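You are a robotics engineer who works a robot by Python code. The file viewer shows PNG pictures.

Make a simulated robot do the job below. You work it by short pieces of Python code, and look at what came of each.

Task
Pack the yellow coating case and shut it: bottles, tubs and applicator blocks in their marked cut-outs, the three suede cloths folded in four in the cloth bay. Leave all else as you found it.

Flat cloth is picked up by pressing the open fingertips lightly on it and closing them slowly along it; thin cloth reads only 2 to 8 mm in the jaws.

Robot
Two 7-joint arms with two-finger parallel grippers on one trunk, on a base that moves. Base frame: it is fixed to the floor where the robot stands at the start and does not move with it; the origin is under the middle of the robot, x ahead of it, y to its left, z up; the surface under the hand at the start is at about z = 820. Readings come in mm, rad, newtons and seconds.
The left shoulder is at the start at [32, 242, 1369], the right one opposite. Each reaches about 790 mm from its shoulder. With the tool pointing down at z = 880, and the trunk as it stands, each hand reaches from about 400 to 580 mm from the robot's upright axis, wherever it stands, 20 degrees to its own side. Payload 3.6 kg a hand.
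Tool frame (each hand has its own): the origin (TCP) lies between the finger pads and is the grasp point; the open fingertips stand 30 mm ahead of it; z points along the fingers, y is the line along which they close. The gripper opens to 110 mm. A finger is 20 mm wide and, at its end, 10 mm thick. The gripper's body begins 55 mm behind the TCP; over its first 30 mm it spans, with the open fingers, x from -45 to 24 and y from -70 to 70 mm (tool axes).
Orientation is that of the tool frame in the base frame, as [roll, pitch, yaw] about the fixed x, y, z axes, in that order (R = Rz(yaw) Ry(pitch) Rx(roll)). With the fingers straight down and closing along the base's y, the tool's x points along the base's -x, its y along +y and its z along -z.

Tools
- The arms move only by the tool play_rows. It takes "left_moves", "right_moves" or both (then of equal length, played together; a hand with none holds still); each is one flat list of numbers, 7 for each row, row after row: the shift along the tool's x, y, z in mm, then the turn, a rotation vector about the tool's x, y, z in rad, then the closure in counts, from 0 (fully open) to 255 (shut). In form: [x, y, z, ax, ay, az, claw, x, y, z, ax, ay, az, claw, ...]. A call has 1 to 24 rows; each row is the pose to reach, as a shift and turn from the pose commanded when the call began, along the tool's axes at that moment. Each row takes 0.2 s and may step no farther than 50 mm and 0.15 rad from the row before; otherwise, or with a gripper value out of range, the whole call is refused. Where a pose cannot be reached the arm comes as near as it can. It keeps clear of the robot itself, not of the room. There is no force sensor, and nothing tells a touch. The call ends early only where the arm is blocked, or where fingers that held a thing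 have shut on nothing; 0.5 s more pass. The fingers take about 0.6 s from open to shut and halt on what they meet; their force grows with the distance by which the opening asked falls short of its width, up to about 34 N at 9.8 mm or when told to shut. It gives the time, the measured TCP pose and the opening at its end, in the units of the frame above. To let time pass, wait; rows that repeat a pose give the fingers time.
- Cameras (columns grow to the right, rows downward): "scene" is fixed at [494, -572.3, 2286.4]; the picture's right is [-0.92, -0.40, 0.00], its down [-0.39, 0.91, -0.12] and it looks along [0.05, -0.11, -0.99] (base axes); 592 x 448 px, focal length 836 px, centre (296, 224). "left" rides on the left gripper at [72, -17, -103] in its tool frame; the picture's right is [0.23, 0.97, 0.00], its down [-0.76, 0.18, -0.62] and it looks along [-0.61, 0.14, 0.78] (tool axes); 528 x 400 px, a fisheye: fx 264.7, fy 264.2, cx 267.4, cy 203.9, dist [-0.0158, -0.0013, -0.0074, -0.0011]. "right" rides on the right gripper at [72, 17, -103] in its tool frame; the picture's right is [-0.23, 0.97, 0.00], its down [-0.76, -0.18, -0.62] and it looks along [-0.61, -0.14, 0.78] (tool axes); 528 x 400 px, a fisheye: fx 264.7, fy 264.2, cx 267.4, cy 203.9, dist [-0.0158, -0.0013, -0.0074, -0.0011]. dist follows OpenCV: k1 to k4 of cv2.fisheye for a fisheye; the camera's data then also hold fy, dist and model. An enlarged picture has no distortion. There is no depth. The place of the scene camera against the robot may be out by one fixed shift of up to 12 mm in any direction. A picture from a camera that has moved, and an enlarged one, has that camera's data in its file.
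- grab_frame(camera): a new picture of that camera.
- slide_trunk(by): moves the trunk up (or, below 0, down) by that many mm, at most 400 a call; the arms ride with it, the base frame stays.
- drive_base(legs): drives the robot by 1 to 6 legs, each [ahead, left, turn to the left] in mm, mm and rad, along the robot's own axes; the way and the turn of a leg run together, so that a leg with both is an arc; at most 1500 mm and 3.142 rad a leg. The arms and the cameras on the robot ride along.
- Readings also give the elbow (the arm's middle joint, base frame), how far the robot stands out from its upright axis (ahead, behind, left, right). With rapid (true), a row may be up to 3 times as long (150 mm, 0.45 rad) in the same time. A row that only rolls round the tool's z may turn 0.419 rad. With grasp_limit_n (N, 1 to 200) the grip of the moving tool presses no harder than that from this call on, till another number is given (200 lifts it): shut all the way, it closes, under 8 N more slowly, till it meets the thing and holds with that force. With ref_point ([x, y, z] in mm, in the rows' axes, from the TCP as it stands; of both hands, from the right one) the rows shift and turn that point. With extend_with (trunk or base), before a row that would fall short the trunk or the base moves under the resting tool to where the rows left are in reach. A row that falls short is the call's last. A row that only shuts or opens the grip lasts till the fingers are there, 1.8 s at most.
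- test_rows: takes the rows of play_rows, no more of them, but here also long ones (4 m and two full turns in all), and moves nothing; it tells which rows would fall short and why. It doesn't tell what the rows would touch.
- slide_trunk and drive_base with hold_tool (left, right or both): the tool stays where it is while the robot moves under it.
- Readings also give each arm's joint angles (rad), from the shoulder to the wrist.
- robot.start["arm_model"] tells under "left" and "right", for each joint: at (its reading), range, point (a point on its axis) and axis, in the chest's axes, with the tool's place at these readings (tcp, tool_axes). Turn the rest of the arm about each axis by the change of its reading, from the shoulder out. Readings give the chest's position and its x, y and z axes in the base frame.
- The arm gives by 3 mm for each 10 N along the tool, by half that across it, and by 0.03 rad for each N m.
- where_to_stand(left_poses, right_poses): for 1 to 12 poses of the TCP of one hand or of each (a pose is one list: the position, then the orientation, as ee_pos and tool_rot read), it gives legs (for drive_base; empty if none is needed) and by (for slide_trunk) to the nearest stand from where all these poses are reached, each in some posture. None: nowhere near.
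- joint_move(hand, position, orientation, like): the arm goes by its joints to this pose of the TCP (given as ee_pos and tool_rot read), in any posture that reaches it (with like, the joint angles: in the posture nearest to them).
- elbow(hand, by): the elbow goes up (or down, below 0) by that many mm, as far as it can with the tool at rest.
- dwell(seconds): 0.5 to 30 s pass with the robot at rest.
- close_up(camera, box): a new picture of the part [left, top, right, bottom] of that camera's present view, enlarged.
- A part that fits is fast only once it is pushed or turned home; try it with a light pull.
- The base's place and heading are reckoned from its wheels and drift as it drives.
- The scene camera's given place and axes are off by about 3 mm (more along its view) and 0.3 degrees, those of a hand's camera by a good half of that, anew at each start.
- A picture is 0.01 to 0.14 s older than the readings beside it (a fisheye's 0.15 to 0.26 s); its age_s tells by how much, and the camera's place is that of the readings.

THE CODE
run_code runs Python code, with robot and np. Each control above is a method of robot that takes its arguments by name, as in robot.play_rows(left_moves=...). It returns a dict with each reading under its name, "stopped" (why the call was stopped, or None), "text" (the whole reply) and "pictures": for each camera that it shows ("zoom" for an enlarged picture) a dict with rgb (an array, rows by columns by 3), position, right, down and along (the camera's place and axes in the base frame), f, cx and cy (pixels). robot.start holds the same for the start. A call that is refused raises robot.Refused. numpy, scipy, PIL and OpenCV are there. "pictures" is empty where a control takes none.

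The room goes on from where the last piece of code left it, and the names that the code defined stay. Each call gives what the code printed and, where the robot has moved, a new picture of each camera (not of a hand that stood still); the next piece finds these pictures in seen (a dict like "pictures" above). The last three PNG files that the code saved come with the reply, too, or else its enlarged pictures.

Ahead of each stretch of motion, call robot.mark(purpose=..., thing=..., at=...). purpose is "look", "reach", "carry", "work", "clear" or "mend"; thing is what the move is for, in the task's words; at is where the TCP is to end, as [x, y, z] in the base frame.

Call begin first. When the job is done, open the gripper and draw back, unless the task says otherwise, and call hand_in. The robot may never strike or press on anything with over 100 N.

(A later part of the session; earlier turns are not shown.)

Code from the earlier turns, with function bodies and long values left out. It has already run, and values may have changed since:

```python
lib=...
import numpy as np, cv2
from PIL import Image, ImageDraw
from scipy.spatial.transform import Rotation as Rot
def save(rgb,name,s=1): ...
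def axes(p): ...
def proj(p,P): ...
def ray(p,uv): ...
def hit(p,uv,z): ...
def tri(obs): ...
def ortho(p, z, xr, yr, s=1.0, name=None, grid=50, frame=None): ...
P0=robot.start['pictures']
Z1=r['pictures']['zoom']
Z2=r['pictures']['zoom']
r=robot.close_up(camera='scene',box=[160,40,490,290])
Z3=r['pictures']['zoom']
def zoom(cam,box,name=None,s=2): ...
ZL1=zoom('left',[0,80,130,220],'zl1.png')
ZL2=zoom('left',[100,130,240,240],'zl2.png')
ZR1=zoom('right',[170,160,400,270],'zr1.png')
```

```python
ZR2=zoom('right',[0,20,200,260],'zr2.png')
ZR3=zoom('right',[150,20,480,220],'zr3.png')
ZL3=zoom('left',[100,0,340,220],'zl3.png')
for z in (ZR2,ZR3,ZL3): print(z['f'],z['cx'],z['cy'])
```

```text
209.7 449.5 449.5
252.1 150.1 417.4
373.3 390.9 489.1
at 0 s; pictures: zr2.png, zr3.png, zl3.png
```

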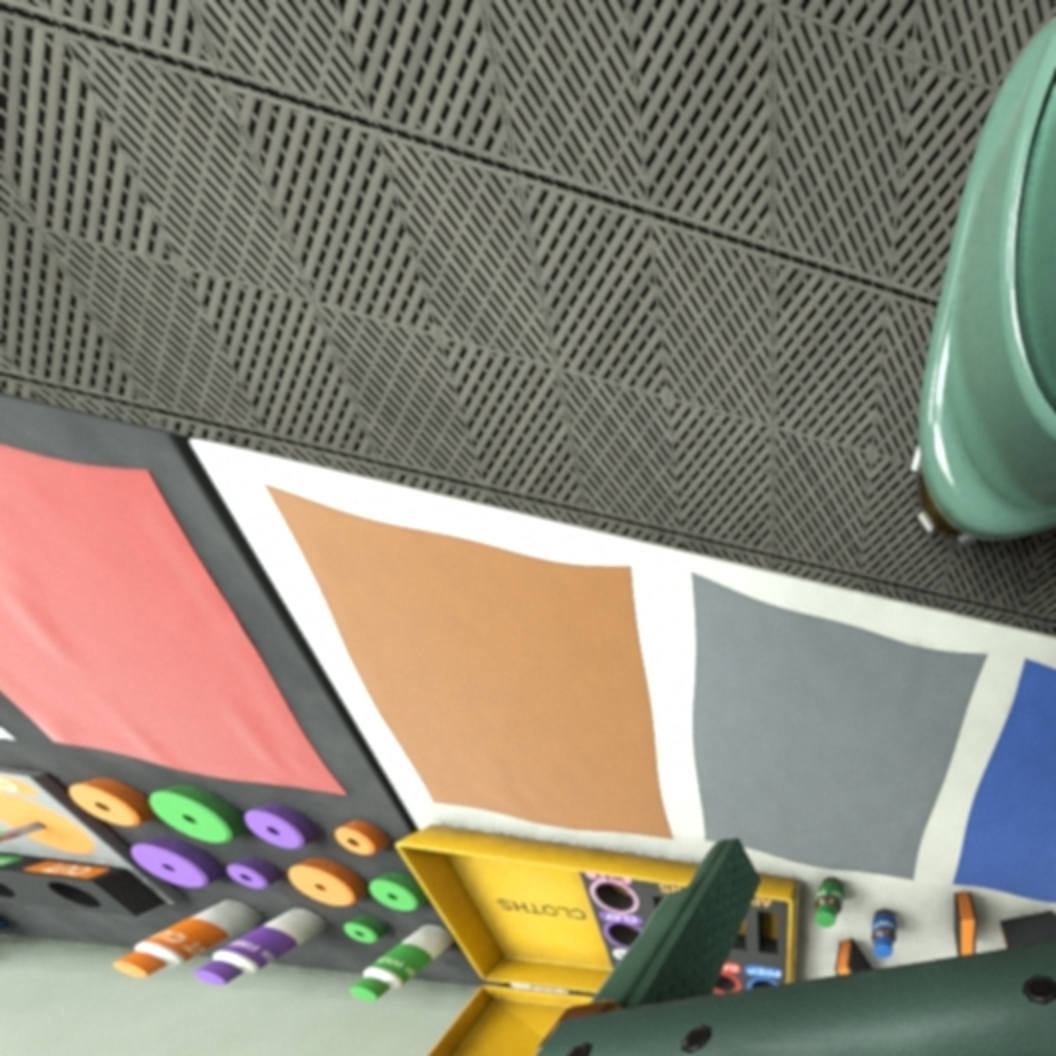

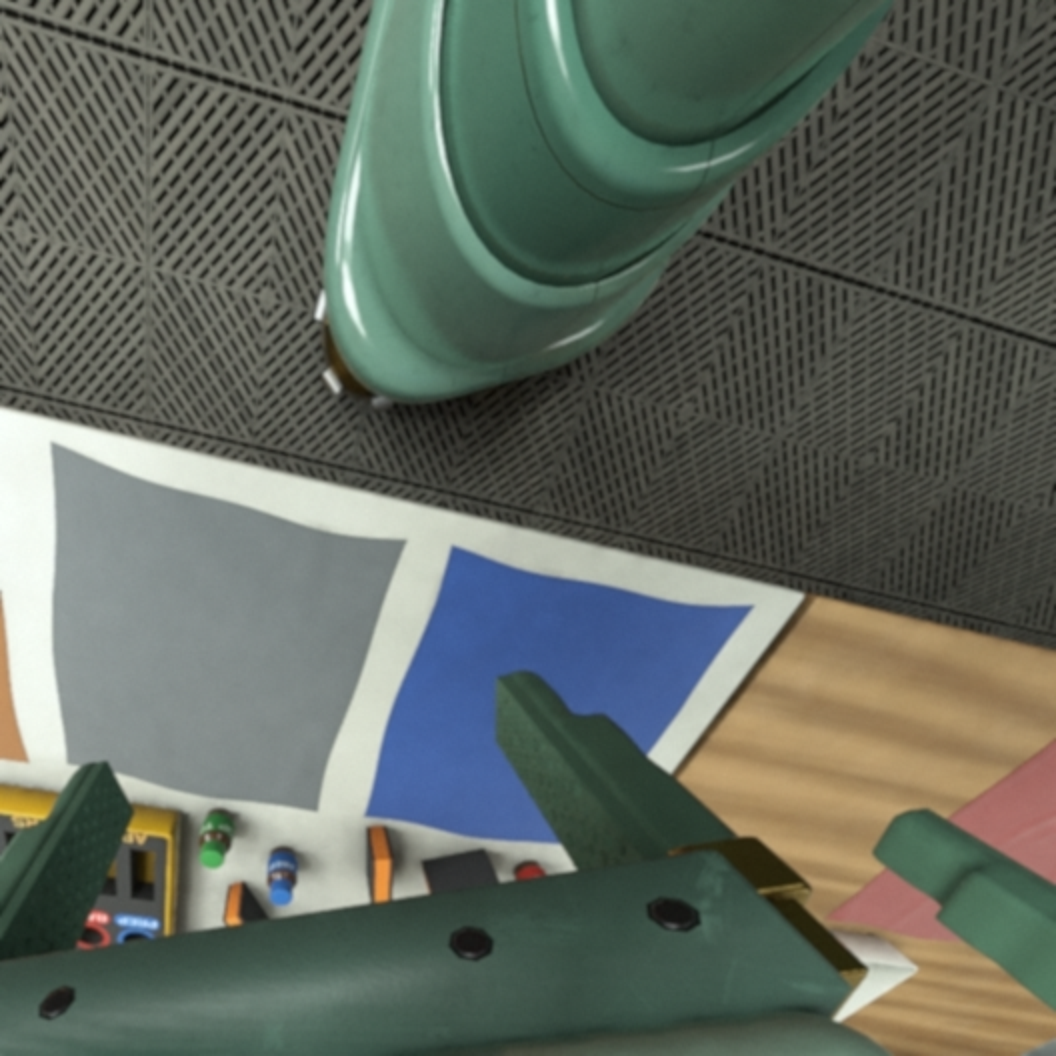

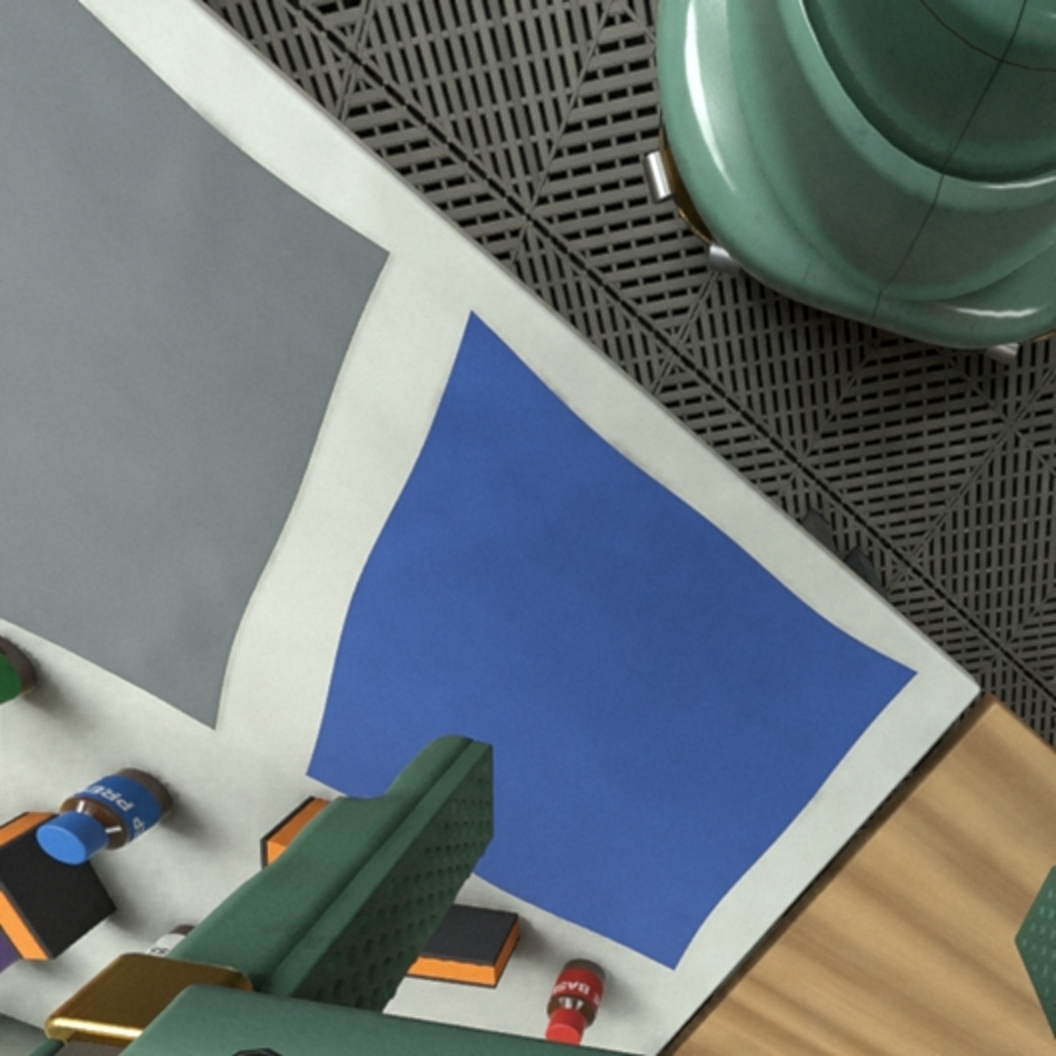

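```python
def q(p,x,y,s=2): return (p,((x+.5)/s-.5,(y+.5)/s-.5))
F={'gNL':[q(ZR3,406,541),q(ZL3,389,253)],'bNR':[q(ZR3,453,545),q(ZL3,471,310)],'bNL':[q(ZR3,755,605),q(ZL3,917,672)],
'bFR':[q(ZR3,366,817),q(ZL3,307,774)],'gFL':[q(ZR3,318,810),q(ZL3,216,729),q(Z2,877,856)],'gNR':[q(ZR3,51,441),q(ZL1,190,39)],
'gFR':[q(ZR3,68,764),q(ZL1,259,622),q(Z1,808,728)],'oFL':[q(ZR2,672,838),q(ZL1,187,590),q(Z1,862,659)],
'green':[q(ZR1,241,527),q(ZL1,447,831),q(Z2,1025,616)],'blue':[q(ZR1,393,610),q(ZL1,555,921),q(Z2,788,682)],
'caseFL':[q(ZR1,155,478),q(ZL1,398,785),q(Z2,1126,528)]}
np.set_printoptions(precision=1,suppress=True,linewidth=160)
for k,o in F.items():
    X,res=tri(o[:2]); s=''
    if len(o)>2: s=hit(*o[2],X[2])-X
    print(k,X,np.round(res,1),s, [hit(*a,820)[:2] for a in o] if X[2]<835 else '')
print(tri([q(ZL1,471,1006),q(Z2,590,194)]))
```

```text
gNL [ 264.2 -238.6  820.8] [0.2 0.2]  [array([ 264.2, -238.4]), array([ 264.4, -239. ])]
bNR [ 274.  -205.9  823.7] [0.4 0.4]  [array([ 274.4, -205. ]), array([ 274.4, -207.3])]
bNL [367.3  21.2 825.1] [0.6 0.6]  [array([368.9,  25.2]), array([369. ,  22.2])]
bFR [ 502.6 -302.3  823.6] [0. 0.]  [array([ 505.2, -302.3]), array([ 504.6, -304.3])]
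gFL [ 487.2 -349.4  819.5] [1.2 1.2] [-12.9 -11.4  -0. ] [array([ 485.5, -349. ]), array([ 488.2, -349.8]), array([ 474.4, -360.9])]
gNR [ 155.4 -459.6  824. ] [0.2 0.2]  [array([ 155. , -461.1]), array([ 154.5, -463.4])]
gFR [ 377.8 -568.4  825. ] [0.6 0.6] [-12.1 -15.6   0. ] [array([ 379.4, -571.3]), array([ 379.7, -575. ]), array([ 365.3, -584. ])]
oFL [ 369.9 -609.   819.3] [1.4 1.4] [-14.3 -10.3   0. ] [array([ 368.2, -607.6]), array([ 371. , -609.4]), array([ 355.7, -619.3])]
green [ 473.8 -450.5  883.9] [0.1 0.1] [-12.5 -11.2  -0. ] 
blue [ 537.1 -399.   883.8] [0.1 0.1] [-11.8 -11.3   0. ] 
caseFL [ 452.4 -484.6  868.3] [1. 1.] [-11.3 -16.4   0. ] 
(array([ 660.4, -526.8,  871.3]), [8.41129411486323, 8.411294114862985])
at 0 s; pictures: none, as the robot has not moved
```

```python
SOFF=np.array([12.5,11.5,0.])
def sc(p):
    p=dict(p); p['position']=np.asarray(p['position'],float)+SOFF; return p
TH=np.radians(-23.5)
def T2B(u,v,z=None):
    r=[np.cos(TH)*u-np.sin(TH)*v,np.sin(TH)*u+np.cos(TH)*v]
    return np.array(r if z is None else r+[z])
def B2T(P):
    P=np.asarray(P,float); return np.array([np.cos(TH)*P[0]+np.sin(TH)*P[1],-np.sin(TH)*P[0]+np.cos(TH)*P[1]]+list(P[2:]))
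FR=((0,0),TH)
ortho(sc(P0['scene']),821,(280,1000),(-800,250),1.3,'t_scene.png',50,FR)
ortho(sc(Z1),862,(580,860),(-540,-240),4,'t_case.png',20,FR)
ortho(ZL3,821,(280,800),(-300,250),2,'t_left.png',50,FR)
```

```text
at 0 s; pictures: t_scene.png, t_case.png, t_left.png
```

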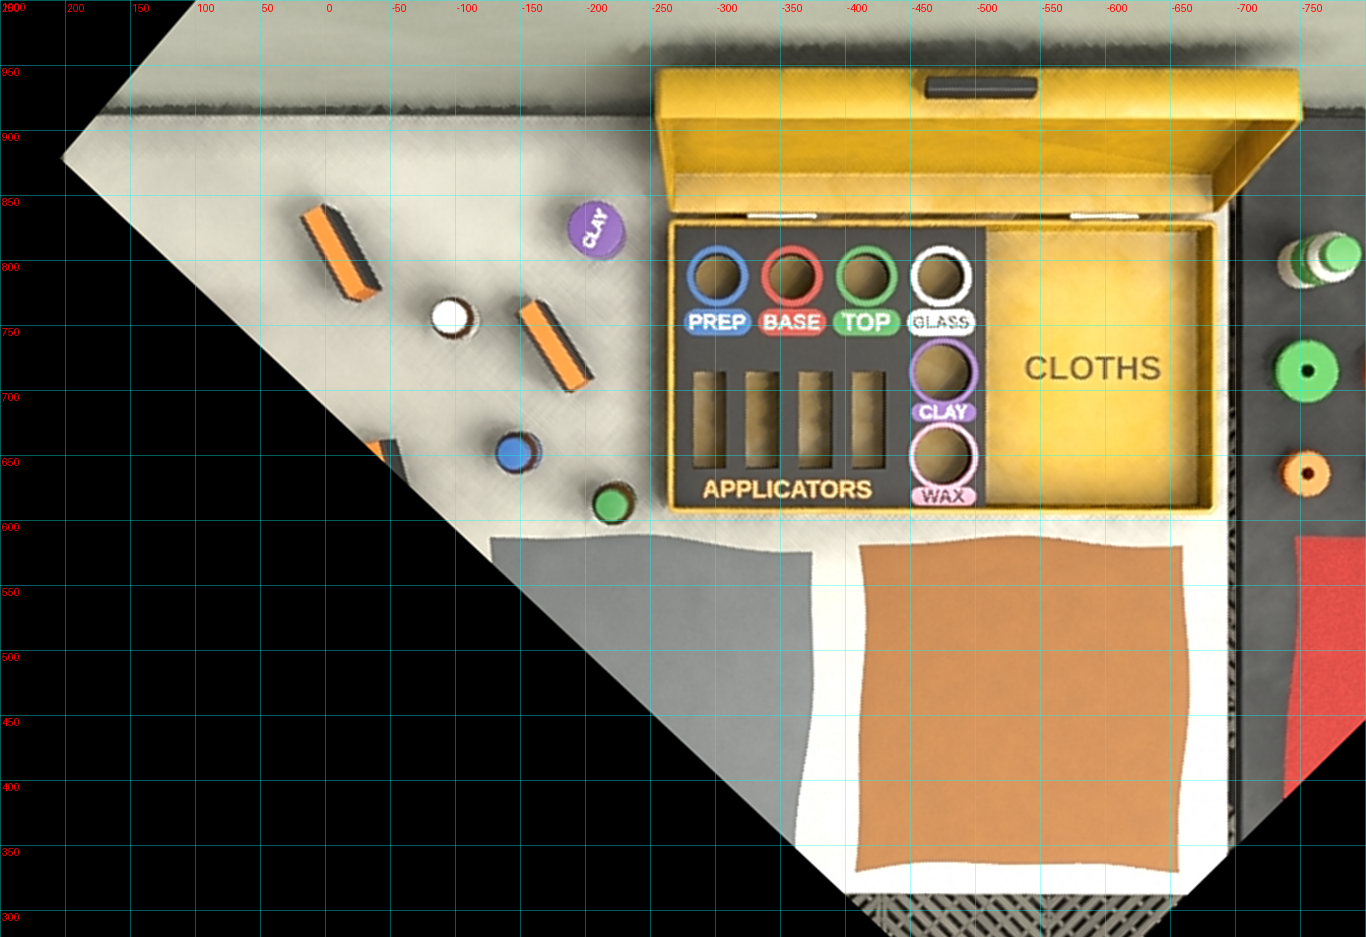

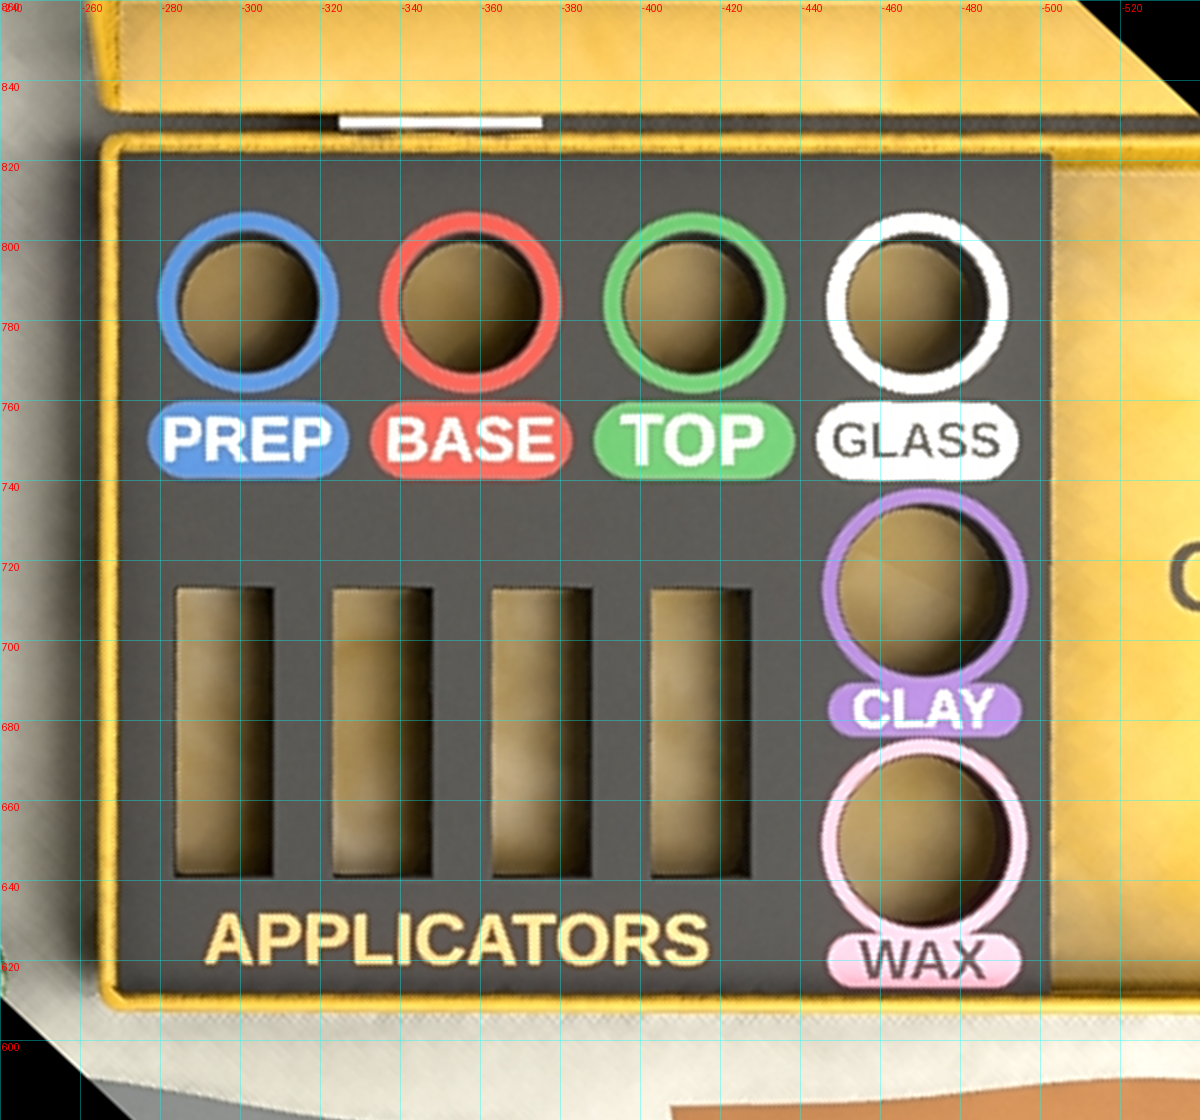

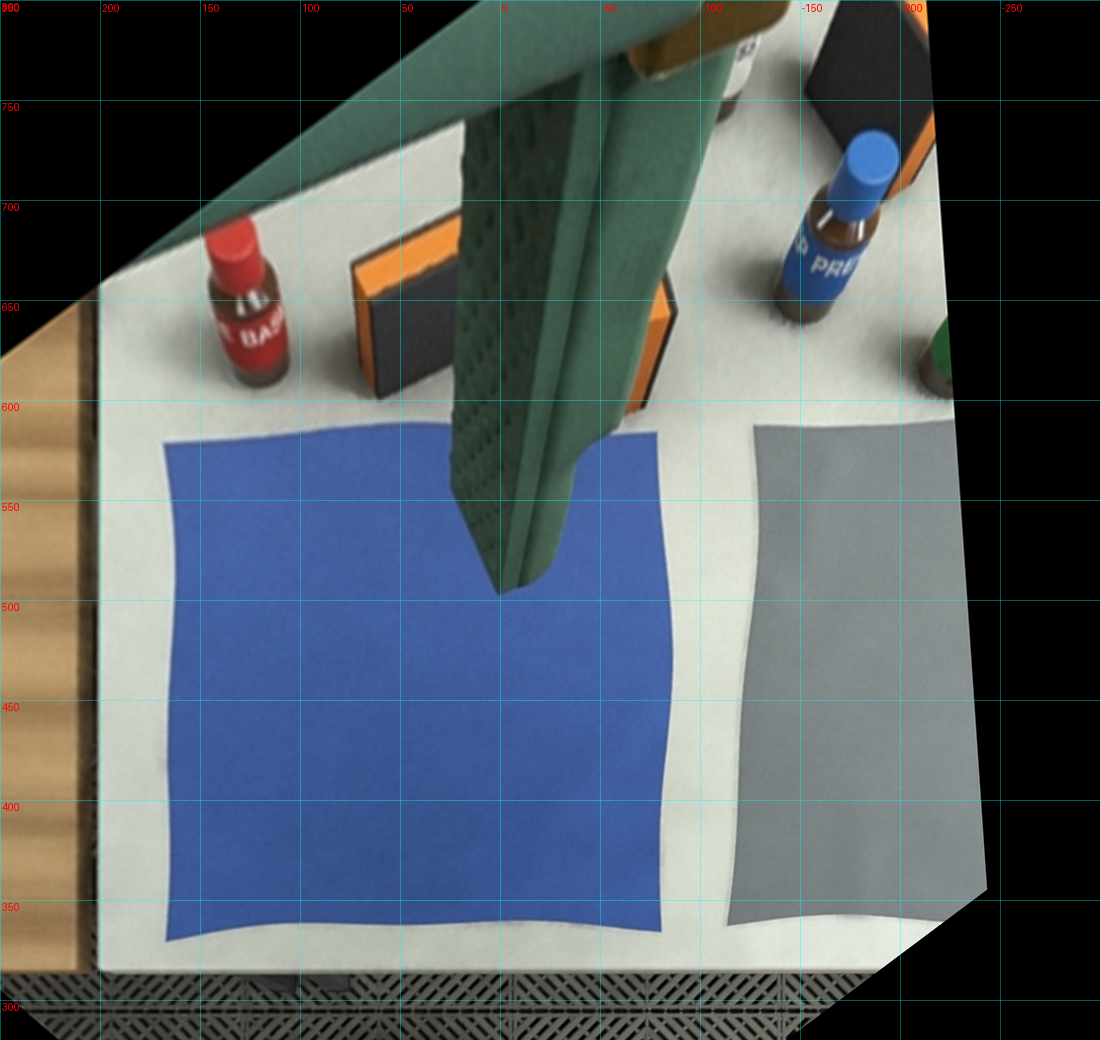

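```python
ZA=sc(zoom('scene',[170,280,268,354],'za.png'))
ZB=sc(zoom('scene',[160,335,258,409],'zb.png'))
ZL4=zoom('left',[25,105,100,200],'zl4.png'); print(ZL4['f'])
```

```text
697.8
at 0 s; pictures: za.png, zb.png, zl4.png
```

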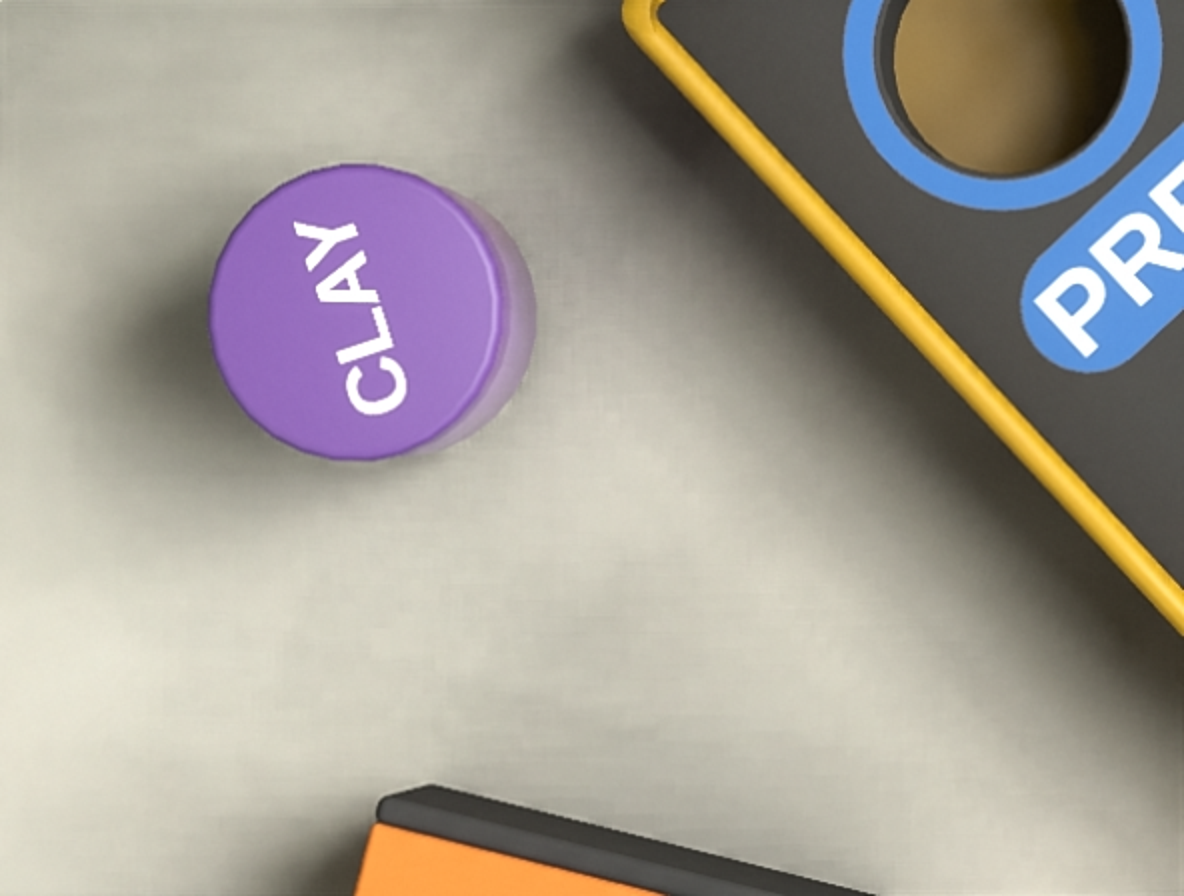

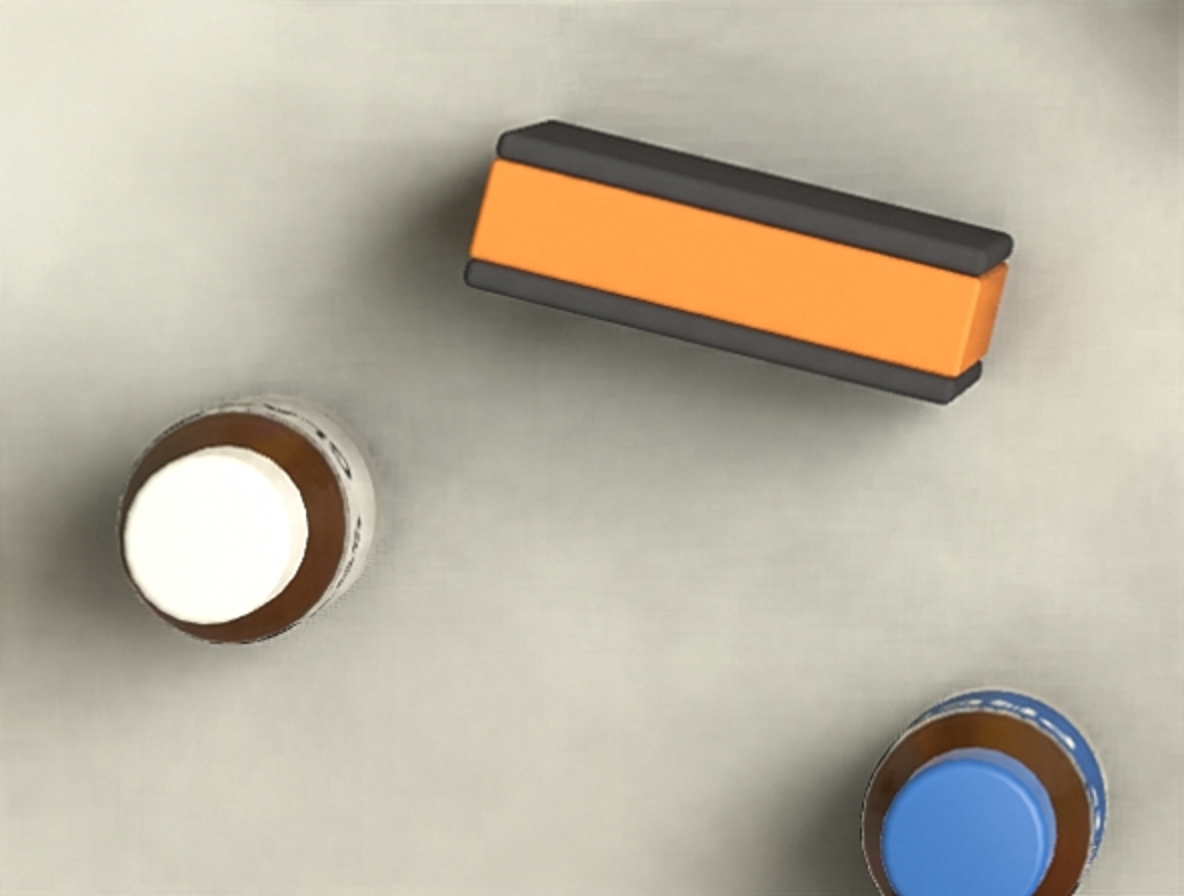

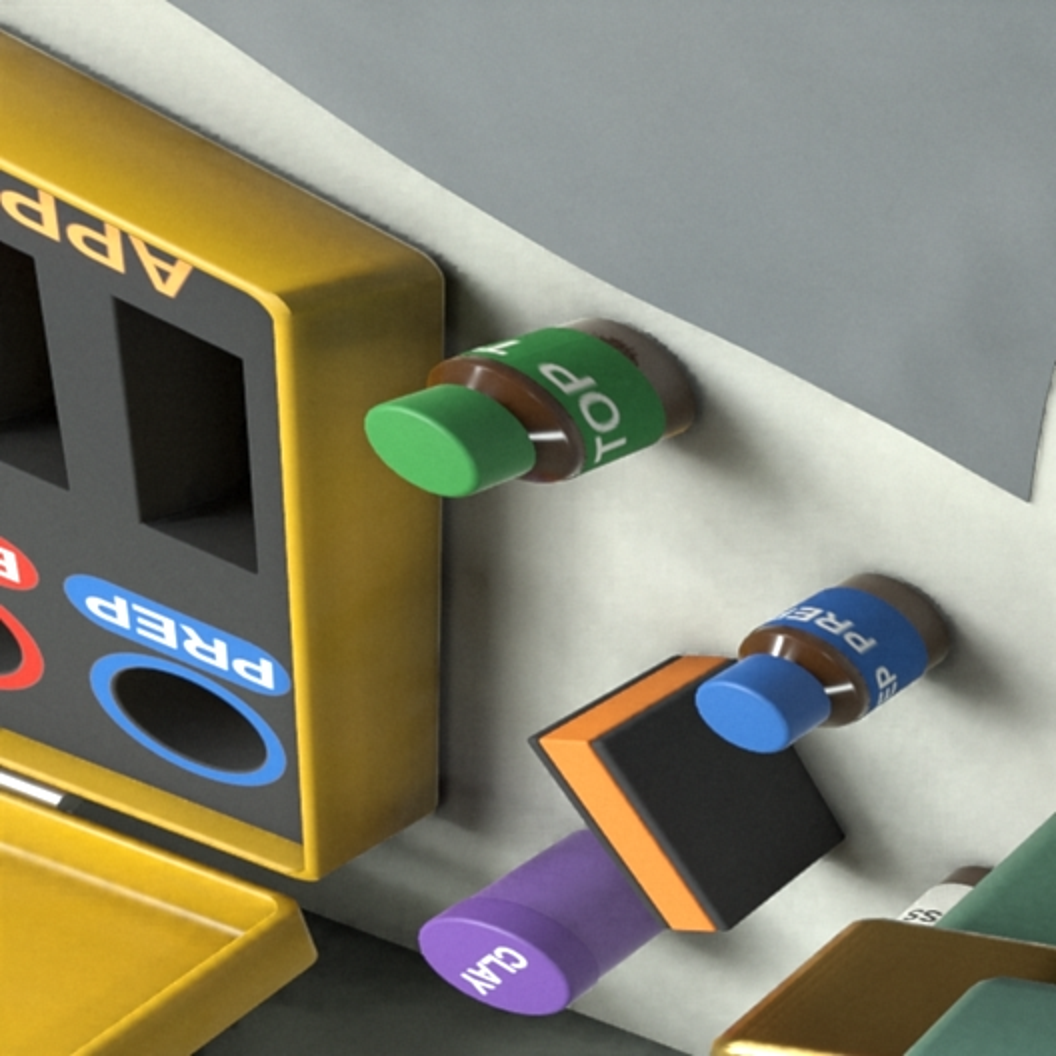

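```python
z1=sc(Z1); z2=sc(Z2); z3=sc(Z3)
def T(o):
    X,res=tri(o); return B2T(X),np.round(res,1)
print('clay top',T([q(ZA,354,312),q(ZL4,494,967)]))
print('green',T([q(z2,1025,616),q(ZL4,419,450)]))
print('blue',T([q(z2,788,682),q(ZL4,743,714)]))
print('block top corner near-right',T([q(ZB,985,245),q(ZL4,529,740)]),'far-left',T([q(ZB,463,282),q(ZL4,724,930)]), 'near-left',T([q(ZB,946,404),q(ZL4,604,744)]))
print('PREP hole',T([q(z1,333,476),q(ZL4,187,719)]))
print('slot1 near-left',T([q(z1,541,766),q(ZL4,244,359)]),'far-left',T([q(z1,421,635),q(ZL4,258,575)]),'near-right',T([q(z1,586,724),q(ZL4,112,296)]))
print('rim FL',T([q(z2,1126,528),q(ZL4,283,304)]))
print('block bottom corner',B2T(hit(*q(ZL4,846,838),821)))
# sizes
def dist(p,a,b,z): return np.linalg.norm(hit(*q(p,*a),z)-hit(*q(p,*b),z))
print('tub lid d',dist(ZA,(354,163),(354,461),875),'bottle d',dist(ZB,(232,411),(232,644),862),'cap d',dist(ZB,(210,452),(210,624),884))
print('block L',dist(ZB,(497,157),(980,277),880),'T',dist(ZB,(700,178),(664,334),880))
print('hole',dist(ZA,(873,52),(1131,52),864))
for n,(p,pts) in {'A':(z2,[(600,394),(799,443),(783,503),(584,451)]),'B':(z2,[(110,566),(305,629),(285,687),(90,622)])}.items():
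    c=np.array([B2T(hit(*q(p,*a),880)) for a in pts]); d=(c[0]+c[3]-c[1]-c[2])
    print(n,c.mean(0),np.degrees(np.arctan2(d[1],d[0])))
print('white',B2T(hit(*q(ZB,209,538),884)))
print('red',B2T(hit(*q(ZL2,754,793),884)))
print('block D',[B2T(hit(*q(ZL2,*a),z)) for a,z in (((608,641),880),((610,689),880),((659,531),821),((440,625),880),((522,511),821))])
print('block C',[B2T(hit(*q(ZR1,*a),z)) for a,z in (((580,457),821),((623,454),821),((591,531),880),((638,527),880),((587,622),880),((636,618),880))])
```

```text
clay top (array([ 818.5, -211.1,  874.6]), array([0.4, 0.4]))
green (array([ 614.4, -223.7,  886.1]), array([0.5, 0.5]))
blue (array([ 652.3, -151.4,  884.6]), array([0.1, 0.1]))
block top corner near-right (array([ 709.9, -206.6,  874.2]), array([0.9, 0.9])) far-left (array([ 754.9, -151.6,  875.5]), array([0.1, 0.1])) near-left (array([ 697.5, -188.3,  875.1]), array([0.7, 0.7]))
PREP hole (array([ 784.8, -301.3,  856.3]), array([0.2, 0.2]))
slot1 near-left (array([ 641.2, -282.6,  856.1]), array([0.8, 0.8])) far-left (array([ 713.3, -282.8,  856.1]), array([1.1, 1.1])) near-right (array([ 641. , -307.5,  856.9]), array([0.8, 0.8]))
rim FL (array([ 611.4, -267.3,  864.2]), array([0.7, 0.7]))
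block bottom corner [ 754.4 -150.8  821. ]
tub lid d 41.2673244623356 bottle d 31.92132924406674 cap d 23.19487270134026
block L 68.65814638183207 T 21.74828611179237
hole 36.27503106493534
A [ 731.4 -179.8  880. ] 32.801786966632
B [801.2 -18.9 880. ] 29.08683584281929
white [ 752.7 -103.8  884. ]
red [621.  120.6 884. ]
block D [array([597. ,  62.7, 880. ]), array([612.9,  70.2, 880. ]), array([599.9,  61.9, 821. ]), array([619.6,  23.1, 880. ]), array([618.3,  25.1, 821. ])]
block C [array([595.8, -71.5, 821. ]), array([590.2, -51.7, 821. ]), array([591.9, -74.2, 880. ]), array([586. , -54.7, 880. ]), array([646.9, -60.6, 880. ]), array([640.1, -38.8, 880. ])]
at 0 s; pictures: none, as the robot has not moved
```

```python
R0=np.array([[-1,0,0],[0,1,0],[0,0,-1.]])
def RT(yaw=0,tilt=0,roll=0):
    # orientation in table axes: heading yaw (deg), fingers leaning forward by tilt, sideways by roll
    return Rot.from_euler('z',TH+np.radians(yaw)).as_matrix()@Rot.from_euler('y',-np.radians(tilt)).as_matrix()@Rot.from_euler('x',np.radians(roll)).as_matrix()@R0
def pose6(P,R): return [float(a) for a in P]+[float(a) for a in Rot.from_matrix(R).as_euler('xyz')]
for tilt in (0,15,30):
  for u in (600,700,785,820):
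    r=robot.where_to_stand(right_poses=[pose6(T2B(u,-242,890),RT(0,tilt))])
    print(tilt,u,r['text'])
print(r.keys())
```

```text
0 600 legs: []
by: -200.0
0 700 legs: [[75.0, 0.0, 0.0]]
by: -200.0
0 785 legs: [[75.0, -75.0, 0.0]]
by: -300.0
0 820 legs: [[150.0, -150.0, 0.0]]
by: -200.0
15 600 legs: []
by: -100.0
15 700 legs: []
by: -300.0
15 785 legs: [[75.0, -75.0, 0.0]]
by: -200.0
15 820 legs: [[75.0, -75.0, 0.0]]
by: -300.0
30 600 legs: []
by: -100.0
30 700 legs: []
by: -200.0
30 785 legs: [[75.0, 0.0, 0.0]]
by: -200.0
30 820 legs: [[75.0, -75.0, 0.0]]
by: -200.0
dict_keys(['stopped', 'text', 'legs', 'by', 'pictures'])
at 0 s; pictures: scene
```

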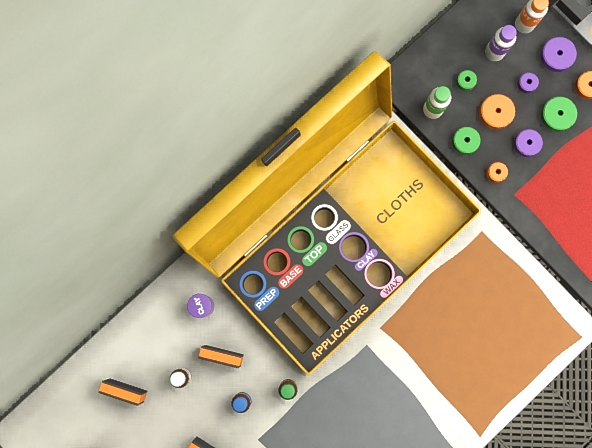

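```python
for z in (0,100,250):
    print(z,[hit(*q(ZL3,*a),z)[:2] for a in ((1005,355),(720,265),(655,185),(878,320))])
for z in (0,100,250):
    print(z,[hit(*q(ZR3,*a),z)[:2] for a in ((330,385),(380,403),(500,385))])
print('feet',[B2T(hit(*q(ZL3,*a),0)) for a in ((812,510),(860,550))],[B2T(hit(*q(ZL1,*a),z)) for a in ((632,355),(450,205)) for z in (0,750)])
ZL5=zoom('left',[170,10,300,90],'zl5.png')
ZL6=zoom('left',[60,0,180,40],'zl6.png')
AM=robot.start['arm_model']
def fk(hand,qv,full=False):
    m=AM[hand]; R=np.eye(3); t=np.zeros(3); pts=[]; axs=[]
    for i in range(7):
        a=np.array(m['axis'][i]); a=a/np.linalg.norm(a); p=np.array(m['point'][i])
        pts.append(R@p+t); axs.append(R@a)
        Ri=Rot.from_rotvec(a*(qv[i]-m['at'][i])).as_matrix()
        t=t+R@(p-Ri@p); R=R@Ri
    P=R@np.array(m['tcp'])+t; Rt=R@np.array(m['tool_axes']).T
    return (P,Rt,np.array(pts),np.array(axs)) if full else (P,Rt)
P,Rt,pts,axs=fk('right',[0,0,0,0,0,0,0],True); print(P,Rt,pts,axs)
```

```text
0 [array([168.7, 193.3]), array([ 170.2, -174.3]), array([ 121.6, -258.9]), array([173.9,  25.8])]
100 [array([177. , 171.5]), array([ 178.3, -166.4]), array([ 133.8, -244.1]), array([181.8,  17.6])]
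250 [array([189.5, 138.8]), array([ 190.6, -154.4]), array([ 151.9, -221.9]), array([193.6,   5.2])]
0 [array([ 126.3, -227.4]), array([ 171.6, -140.7]), array([195.2,  78.4])]
100 [array([ 131.4, -233.4]), array([ 173.1, -153.7]), array([194.8,  47.7])]
250 [array([ 139.1, -242.4]), array([ 175.3, -173.2]), array([194.1,   1.8])]
feet [array([356.6, 151.7,   0. ]), array([353.7, 238.1,   0. ])] [array([ 351.1, -654.6,    0. ]), array([ 307.4, -234. ,  750. ]), array([ 363.9, -889. ,    0. ]), array([ 312.4, -326.1,  750. ])]
[  19.7 -241.7 -789.6] [[-1. -0.  0.]
 [-0.  1. -0.]
 [-0. -0. -1.]] [[  19.5 -173.4    0.3]
 [  19.5 -241.4    0.3]
 [  19.5 -241.4  -93.4]
 [  48.7 -241.5 -311.7]
 [  19.6 -241.5 -403.8]
 [  19.6 -241.6 -599.6]
 [  19.7 -241.6 -654.6]] [[ 0.  -1.   0. ]
 [-1.   0.  -0. ]
 [ 0.  -0.  -1. ]
 [ 0.  -1.   0. ]
 [ 0.  -0.  -1. ]
 [ 0.  -0.9 -0.5]
 [ 0.  -0.  -1. ]]
at 0 s; pictures: zl5.png, zl6.png
```

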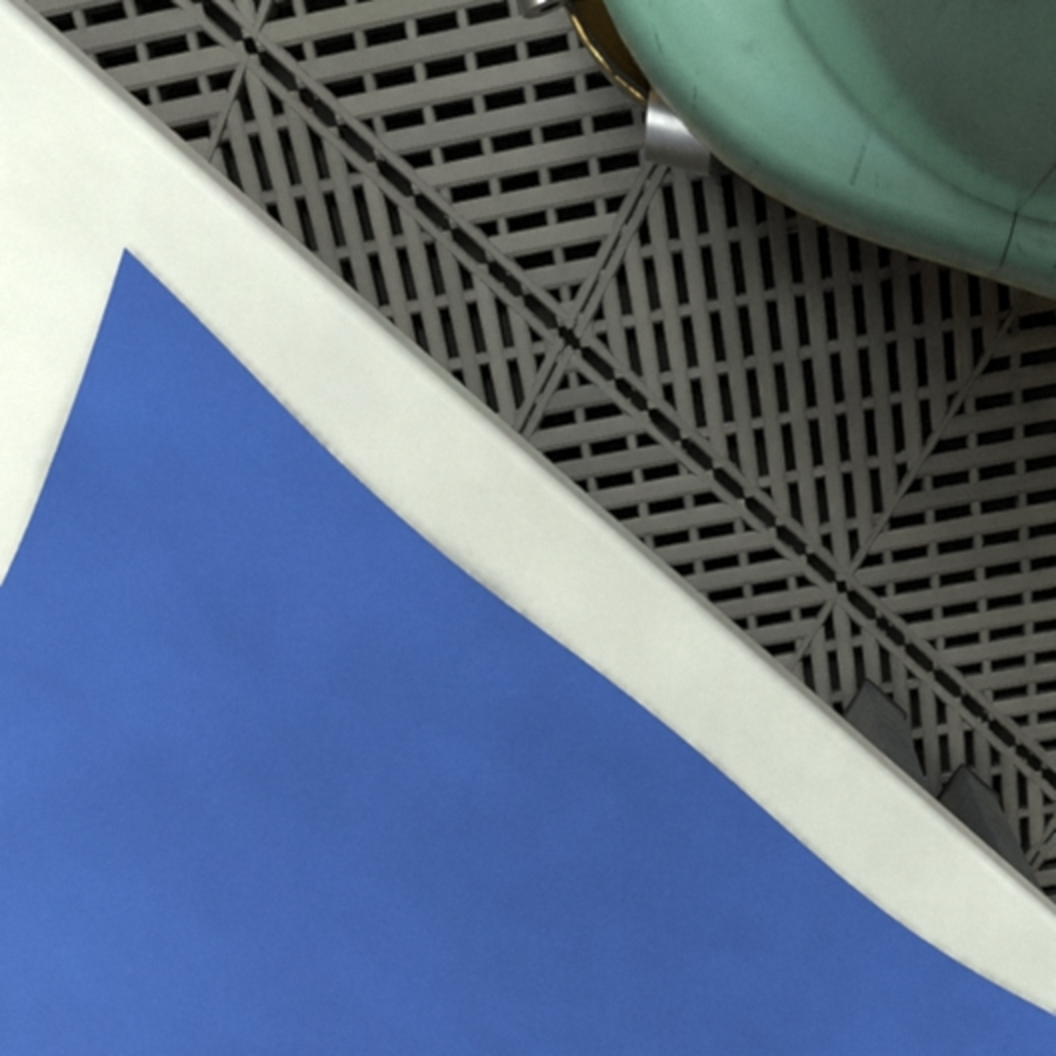

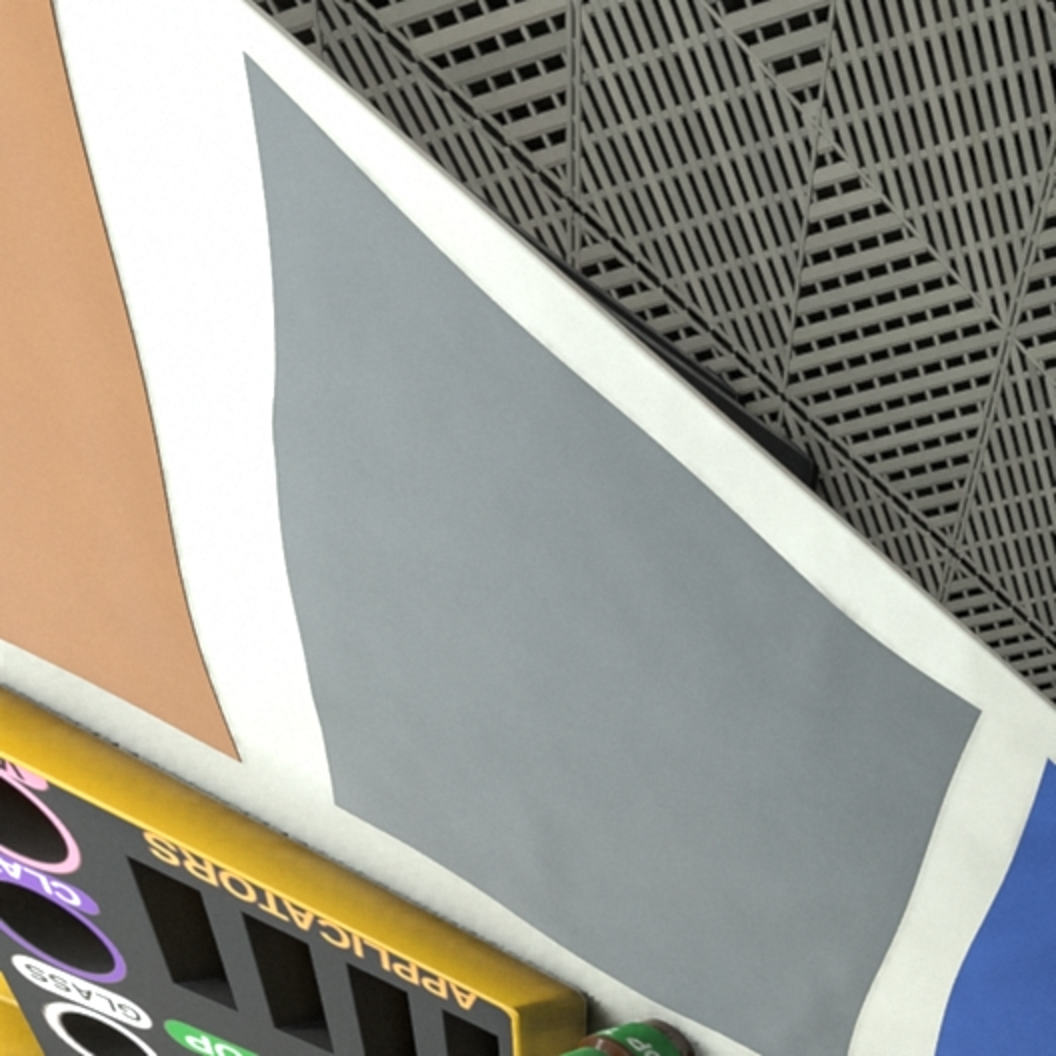

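```python
class S: pass
S.last=robot.start
S.cmd={h:(np.array(robot.start[h+'_ee_pos']),Rot.from_euler('xyz',robot.start[h+'_tool_rot']).as_matrix()) for h in('left','right')}
S.claw={'left':0,'right':0}
def row(h,P,R,c):
    P0_,R0_=S.cmd[h]
    return [float(a) for a in R0_.T@(P-P0_)]+[float(a) for a in Rot.from_matrix(R0_.T@R).as_rotvec()]+[int(round(c))]
for u in (560,620,680,740,800,860):
    P=T2B(u,-242,890)
    r=robot.test_rows(right_moves=row('right',P,RT(0,20),0))
    print(u,r['text'])
print(r.keys())
```

```text
560 every row is in reach
620 every row is in reach
680 every row is in reach
740 right hand would fall short: row 1 (row 1: the arm is stretched; short by 26.0 mm and 0.035 rad; the last pose is in reach with the trunk moved by -150.0 mm; with extend_with the robot looks for a place from which the rows are in reach)
800 right hand would fall short: row 1 (row 1: the arm is stretched; short by 86.0 mm and 0.087 rad; the last pose is in reach with the trunk moved by -250.0 mm; with extend_with the robot looks for a place from which the rows are in reach)
860 right hand would fall short: row 1 (row 1: the arm is stretched; short by 145.0 mm and 0.14 rad; the last pose is in reach with the trunk moved by -300.0 mm; with extend_with the robot looks for a place from which the rows are in reach)
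dict_keys(['stopped', 'text', 'right hand would fall short', 'pictures'])
at 0 s; pictures: scene
```

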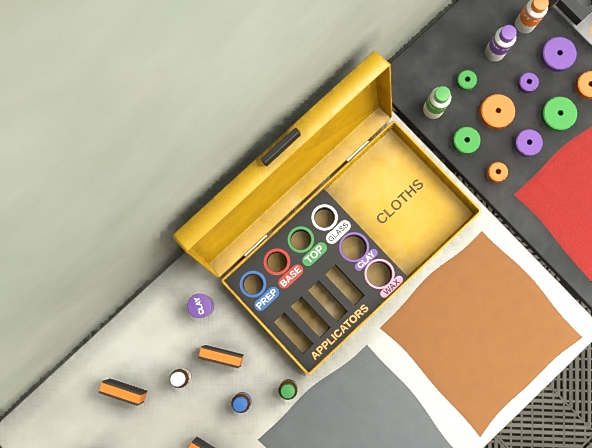

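```python
import re
R=Rot.from_euler('y',-np.radians(25)).as_matrix()@R0
out=[]
for x in range(640,1040,20):
    P=np.array([x,-244.,890])
    t=robot.test_rows(right_moves=row('right',P,R,0))['text']
    m=re.search(r'moved by (-?[\d.]+)',t)
    print(x,'ok' if 'every' in t else (m.group(1) if m else t[60:260]))
```

```text
640 -100.0
660 -150.0
680 -150.0
700 -200.0
720 -250.0
740 -300.0
760 -350.0
780 -400.0
800 -300.0
820 -350.0
840 -450.0
860 -150.0
880 -150.0
900 -300.0
920 -300.0
940 -300.0
960 -150.0
980 -150.0
1000 -300.0
1020 -300.0
at 0 s; pictures: scene
```

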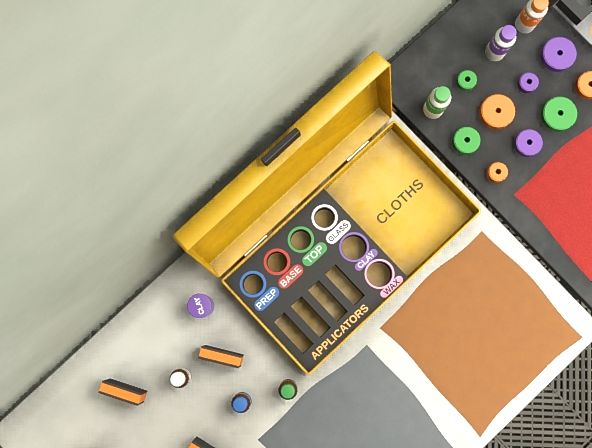

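```python
lib2=r'''
from scipy.spatial.transform import Slerp
def meas(h):
    return np.array(S.last[h+'_ee_pos'],float),Rot.from_euler('xyz',S.last[h+'_tool_rot']).as_matrix()
def sync(hands=('left','right')):
    for h in hands: S.cmd[h]=meas(h)
def report(r):
    print('t',r.get('clock'),'stopped:',r.get('stopped'))
    for h in ('left','right'):
        if h+'_ee_pos' in r:
            P,R=meas(h); print(' ',h,'T',B2T(P),'tip',B2T(P+R[:,2]*30),'w',r[h+'_grip_width'],'elbow',B2T(r[h+'_elbow']),'q',[round(a,2) for a in r[h+'_joint angles']])
def took(r):
    S.last={**S.last,**{k:v for k,v in r.items() if k!='pictures'}}; report(r); return r
def W(w): return float(np.clip(255*(1-w/110.),0,255))
def seg(start,wps,speed=40,rot=0.12,blend=25,ease=True,n=None):
    """start=(P,R,c); wps list of (P,R,c). Rows along a polyline with rounded corners."""
    pts=[start]+list(wps)
    Ps=np.array([p[0] for p in pts],float); Rs=Rot.from_matrix([p[1] for p in pts]); cs=np.array([p[2] for p in pts],float)
    d=[max(np.linalg.norm(Ps[i+1]-Ps[i]),(Rs[i].inv()*Rs[i+1]).magnitude()*speed/rot,1e-3) for i in range(len(pts)-1)]
    s=np.r_[0,np.cumsum(d)]; L=s[-1]
    if n is None: n=max(1,int(np.ceil(L/speed+(1 if ease and L>speed*0.6 else 0))))
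    tt=np.arange(1,n+1)/n
    if ease and n>=3:
        a=min(1.0/n,0.5); vm=1/(1-a)
        f=lambda t: vm*t*t/(2*a) if t<a else (1-vm*(1-t)**2/(2*a) if t>1-a else vm*(t-a/2))
        tt=np.array([f(t) for t in tt])
    sl=Slerp(s,Rs); out=[]
    for t in tt:
        x=min(t*L,L); b=min(blend,x,L-x); xs=np.clip(x+np.linspace(-b,b,9),0,L)
        P=np.array([np.interp(xs,s,Ps[:,k]).mean() for k in range(3)])
        out.append((P,sl(xs).mean().as_matrix(),float(np.interp(x,s,cs))))
    return out
def cur(h): return (S.cmd[h][0],S.cmd[h][1],S.claw[h])
def flat(h,rows):
    o=[]
    for P,R,c in rows: o+=row(h,P,R,c)
    return o
def pad(L,Rr):
    if L and Rr:
        n=max(len(L),len(Rr)); L=L+[L[-1]]*(n-len(L)); Rr=Rr+[Rr[-1]]*(n-len(Rr))
    return L,Rr
def test(left=None,right=None):
    left,right=pad(left,right); kw={}
    def thin(r):
        if len(r)<=24: return r
        return [r[i] for i in np.round(np.linspace(0,len(r)-1,24)).astype(int)]
    if left: kw['left_moves']=flat('left',thin(left))
    if right: kw['right_moves']=flat('right',thin(right))
    t=robot.test_rows(**kw)['text']; print('test',len(left or right),'rows:',t); return 'every row is in reach' in t
def play(left=None,right=None,**kw):
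    left,right=pad(left,right); N=len(left or right)
    for i in range(0,N,24):
        k=dict(kw)
        if left: k['left_moves']=flat('left',left[i:i+24])
        if right: k['right_moves']=flat('right',right[i:i+24])
        r=took(robot.play_rows(**k)); S.pics={**getattr(S,'pics',{}),**r['pictures']}
        for h,rows in (('left',left),('right',right)):
            if rows:
                e=rows[min(i+24,N)-1]; S.cmd[h]=(e[0],e[1]); S.claw[h]=e[2]
                P,R=meas(h); print('   ',h,'err T',B2T(P-e[0]),'rot deg',np.round(np.degrees(Rot.from_matrix(R@e[1].T).as_rotvec()),2))
        if r['stopped']:
            print(r['text']); sync([h for h,x in (('left',left),('right',right)) if x]); raise RuntimeError('stopped: '+str(r['stopped']))
    return r
def tip(u,v,z,R,c):
    """pose whose fingertip centre is at table coordinates u,v,z"""
    return (T2B(u,v,z)-R[:,2]*30,R,c)
def mark(purpose,thing,pose): robot.mark(purpose=purpose,thing=thing,at=[float(a) for a in pose[0]])
'''
open('lib2.py','w').write(lib2); exec(lib2)
Rb=RT(23.5,25)
gL=(np.array([470,250,1210.]),RT(23.5-15,25),W(60)); gR=(np.array([480,-230,1210.]),Rb,W(45))
rl=seg(cur('left'),[gL]); rr=seg(cur('right'),[gR],n=len(rl))
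test(rl,rr)
```

```text
test 10 rows: every row is in reach
at 0 s; pictures: scene
```

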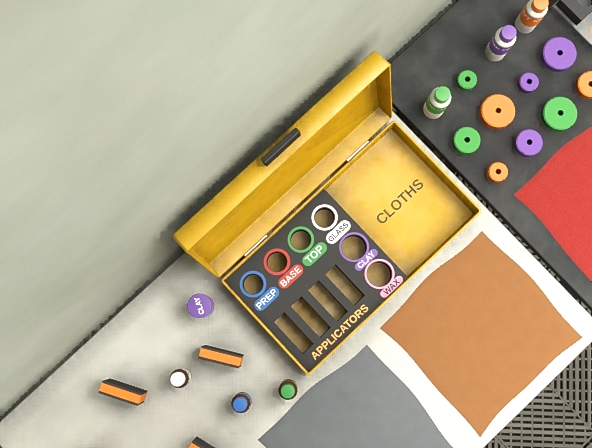

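```python
mark('reach','bottles, tubs and applicator blocks',gR)
play(rl,rr)
print(S.last['stands out'],S.last['chest position'])
```

```text
t 2.5 stopped: None
  left T [ 331.1  416.8 1210. ] tip [ 343.6  418.7 1182.8] w 59.5 elbow [  -2.8  535.3 1431.1] q [2.0, 1.01, -2.01, 2.05, -2.1, 1.26, -2.66]
  right T [ 532.   -19.7 1209.8] tip [ 543.5  -14.7 1182.6] w 44.5 elbow [ 400.3 -301.5 1249.9] q [1.01, 0.74, -0.77, 2.02, 1.77, -2.31, 1.75]
    left err T [-0.3  0.1  0. ] rot deg [-0.   0.   0.1]
    right err T [ 0.1 -0.2 -0.2] rot deg [-0.1  0.2  0.1]
[500.0, 270.0, 560.0, 520.0] [12.6, -0.3, 1369.4]
at 2 s; pictures: scene, right, left
```

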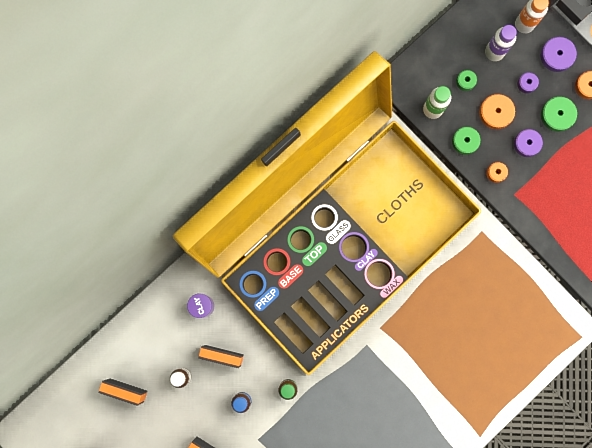

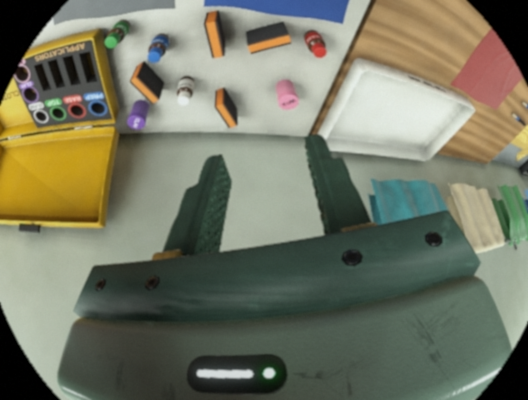

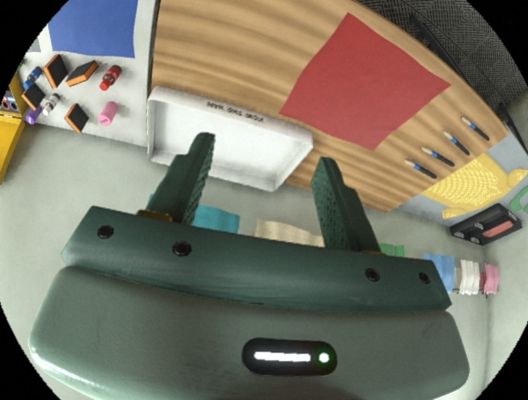

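```python
ZR4=zoom('right',[200,5,335,135],'zr4.png'); ZR5=zoom('right',[100,10,210,135],'zr5.png'); ZL7=zoom('left',[35,45,130,140],'zl7.png')
ZR6=zoom('right',[10,30,120,130]); ZR7=zoom('right',[0,120,125,240])
print(ZR4['f'],ZR5['f'],ZL7['f'])
```

```text
734.7 592.1 501.2
at 2 s; pictures: zr4.png, zr5.png, zl7.png
```

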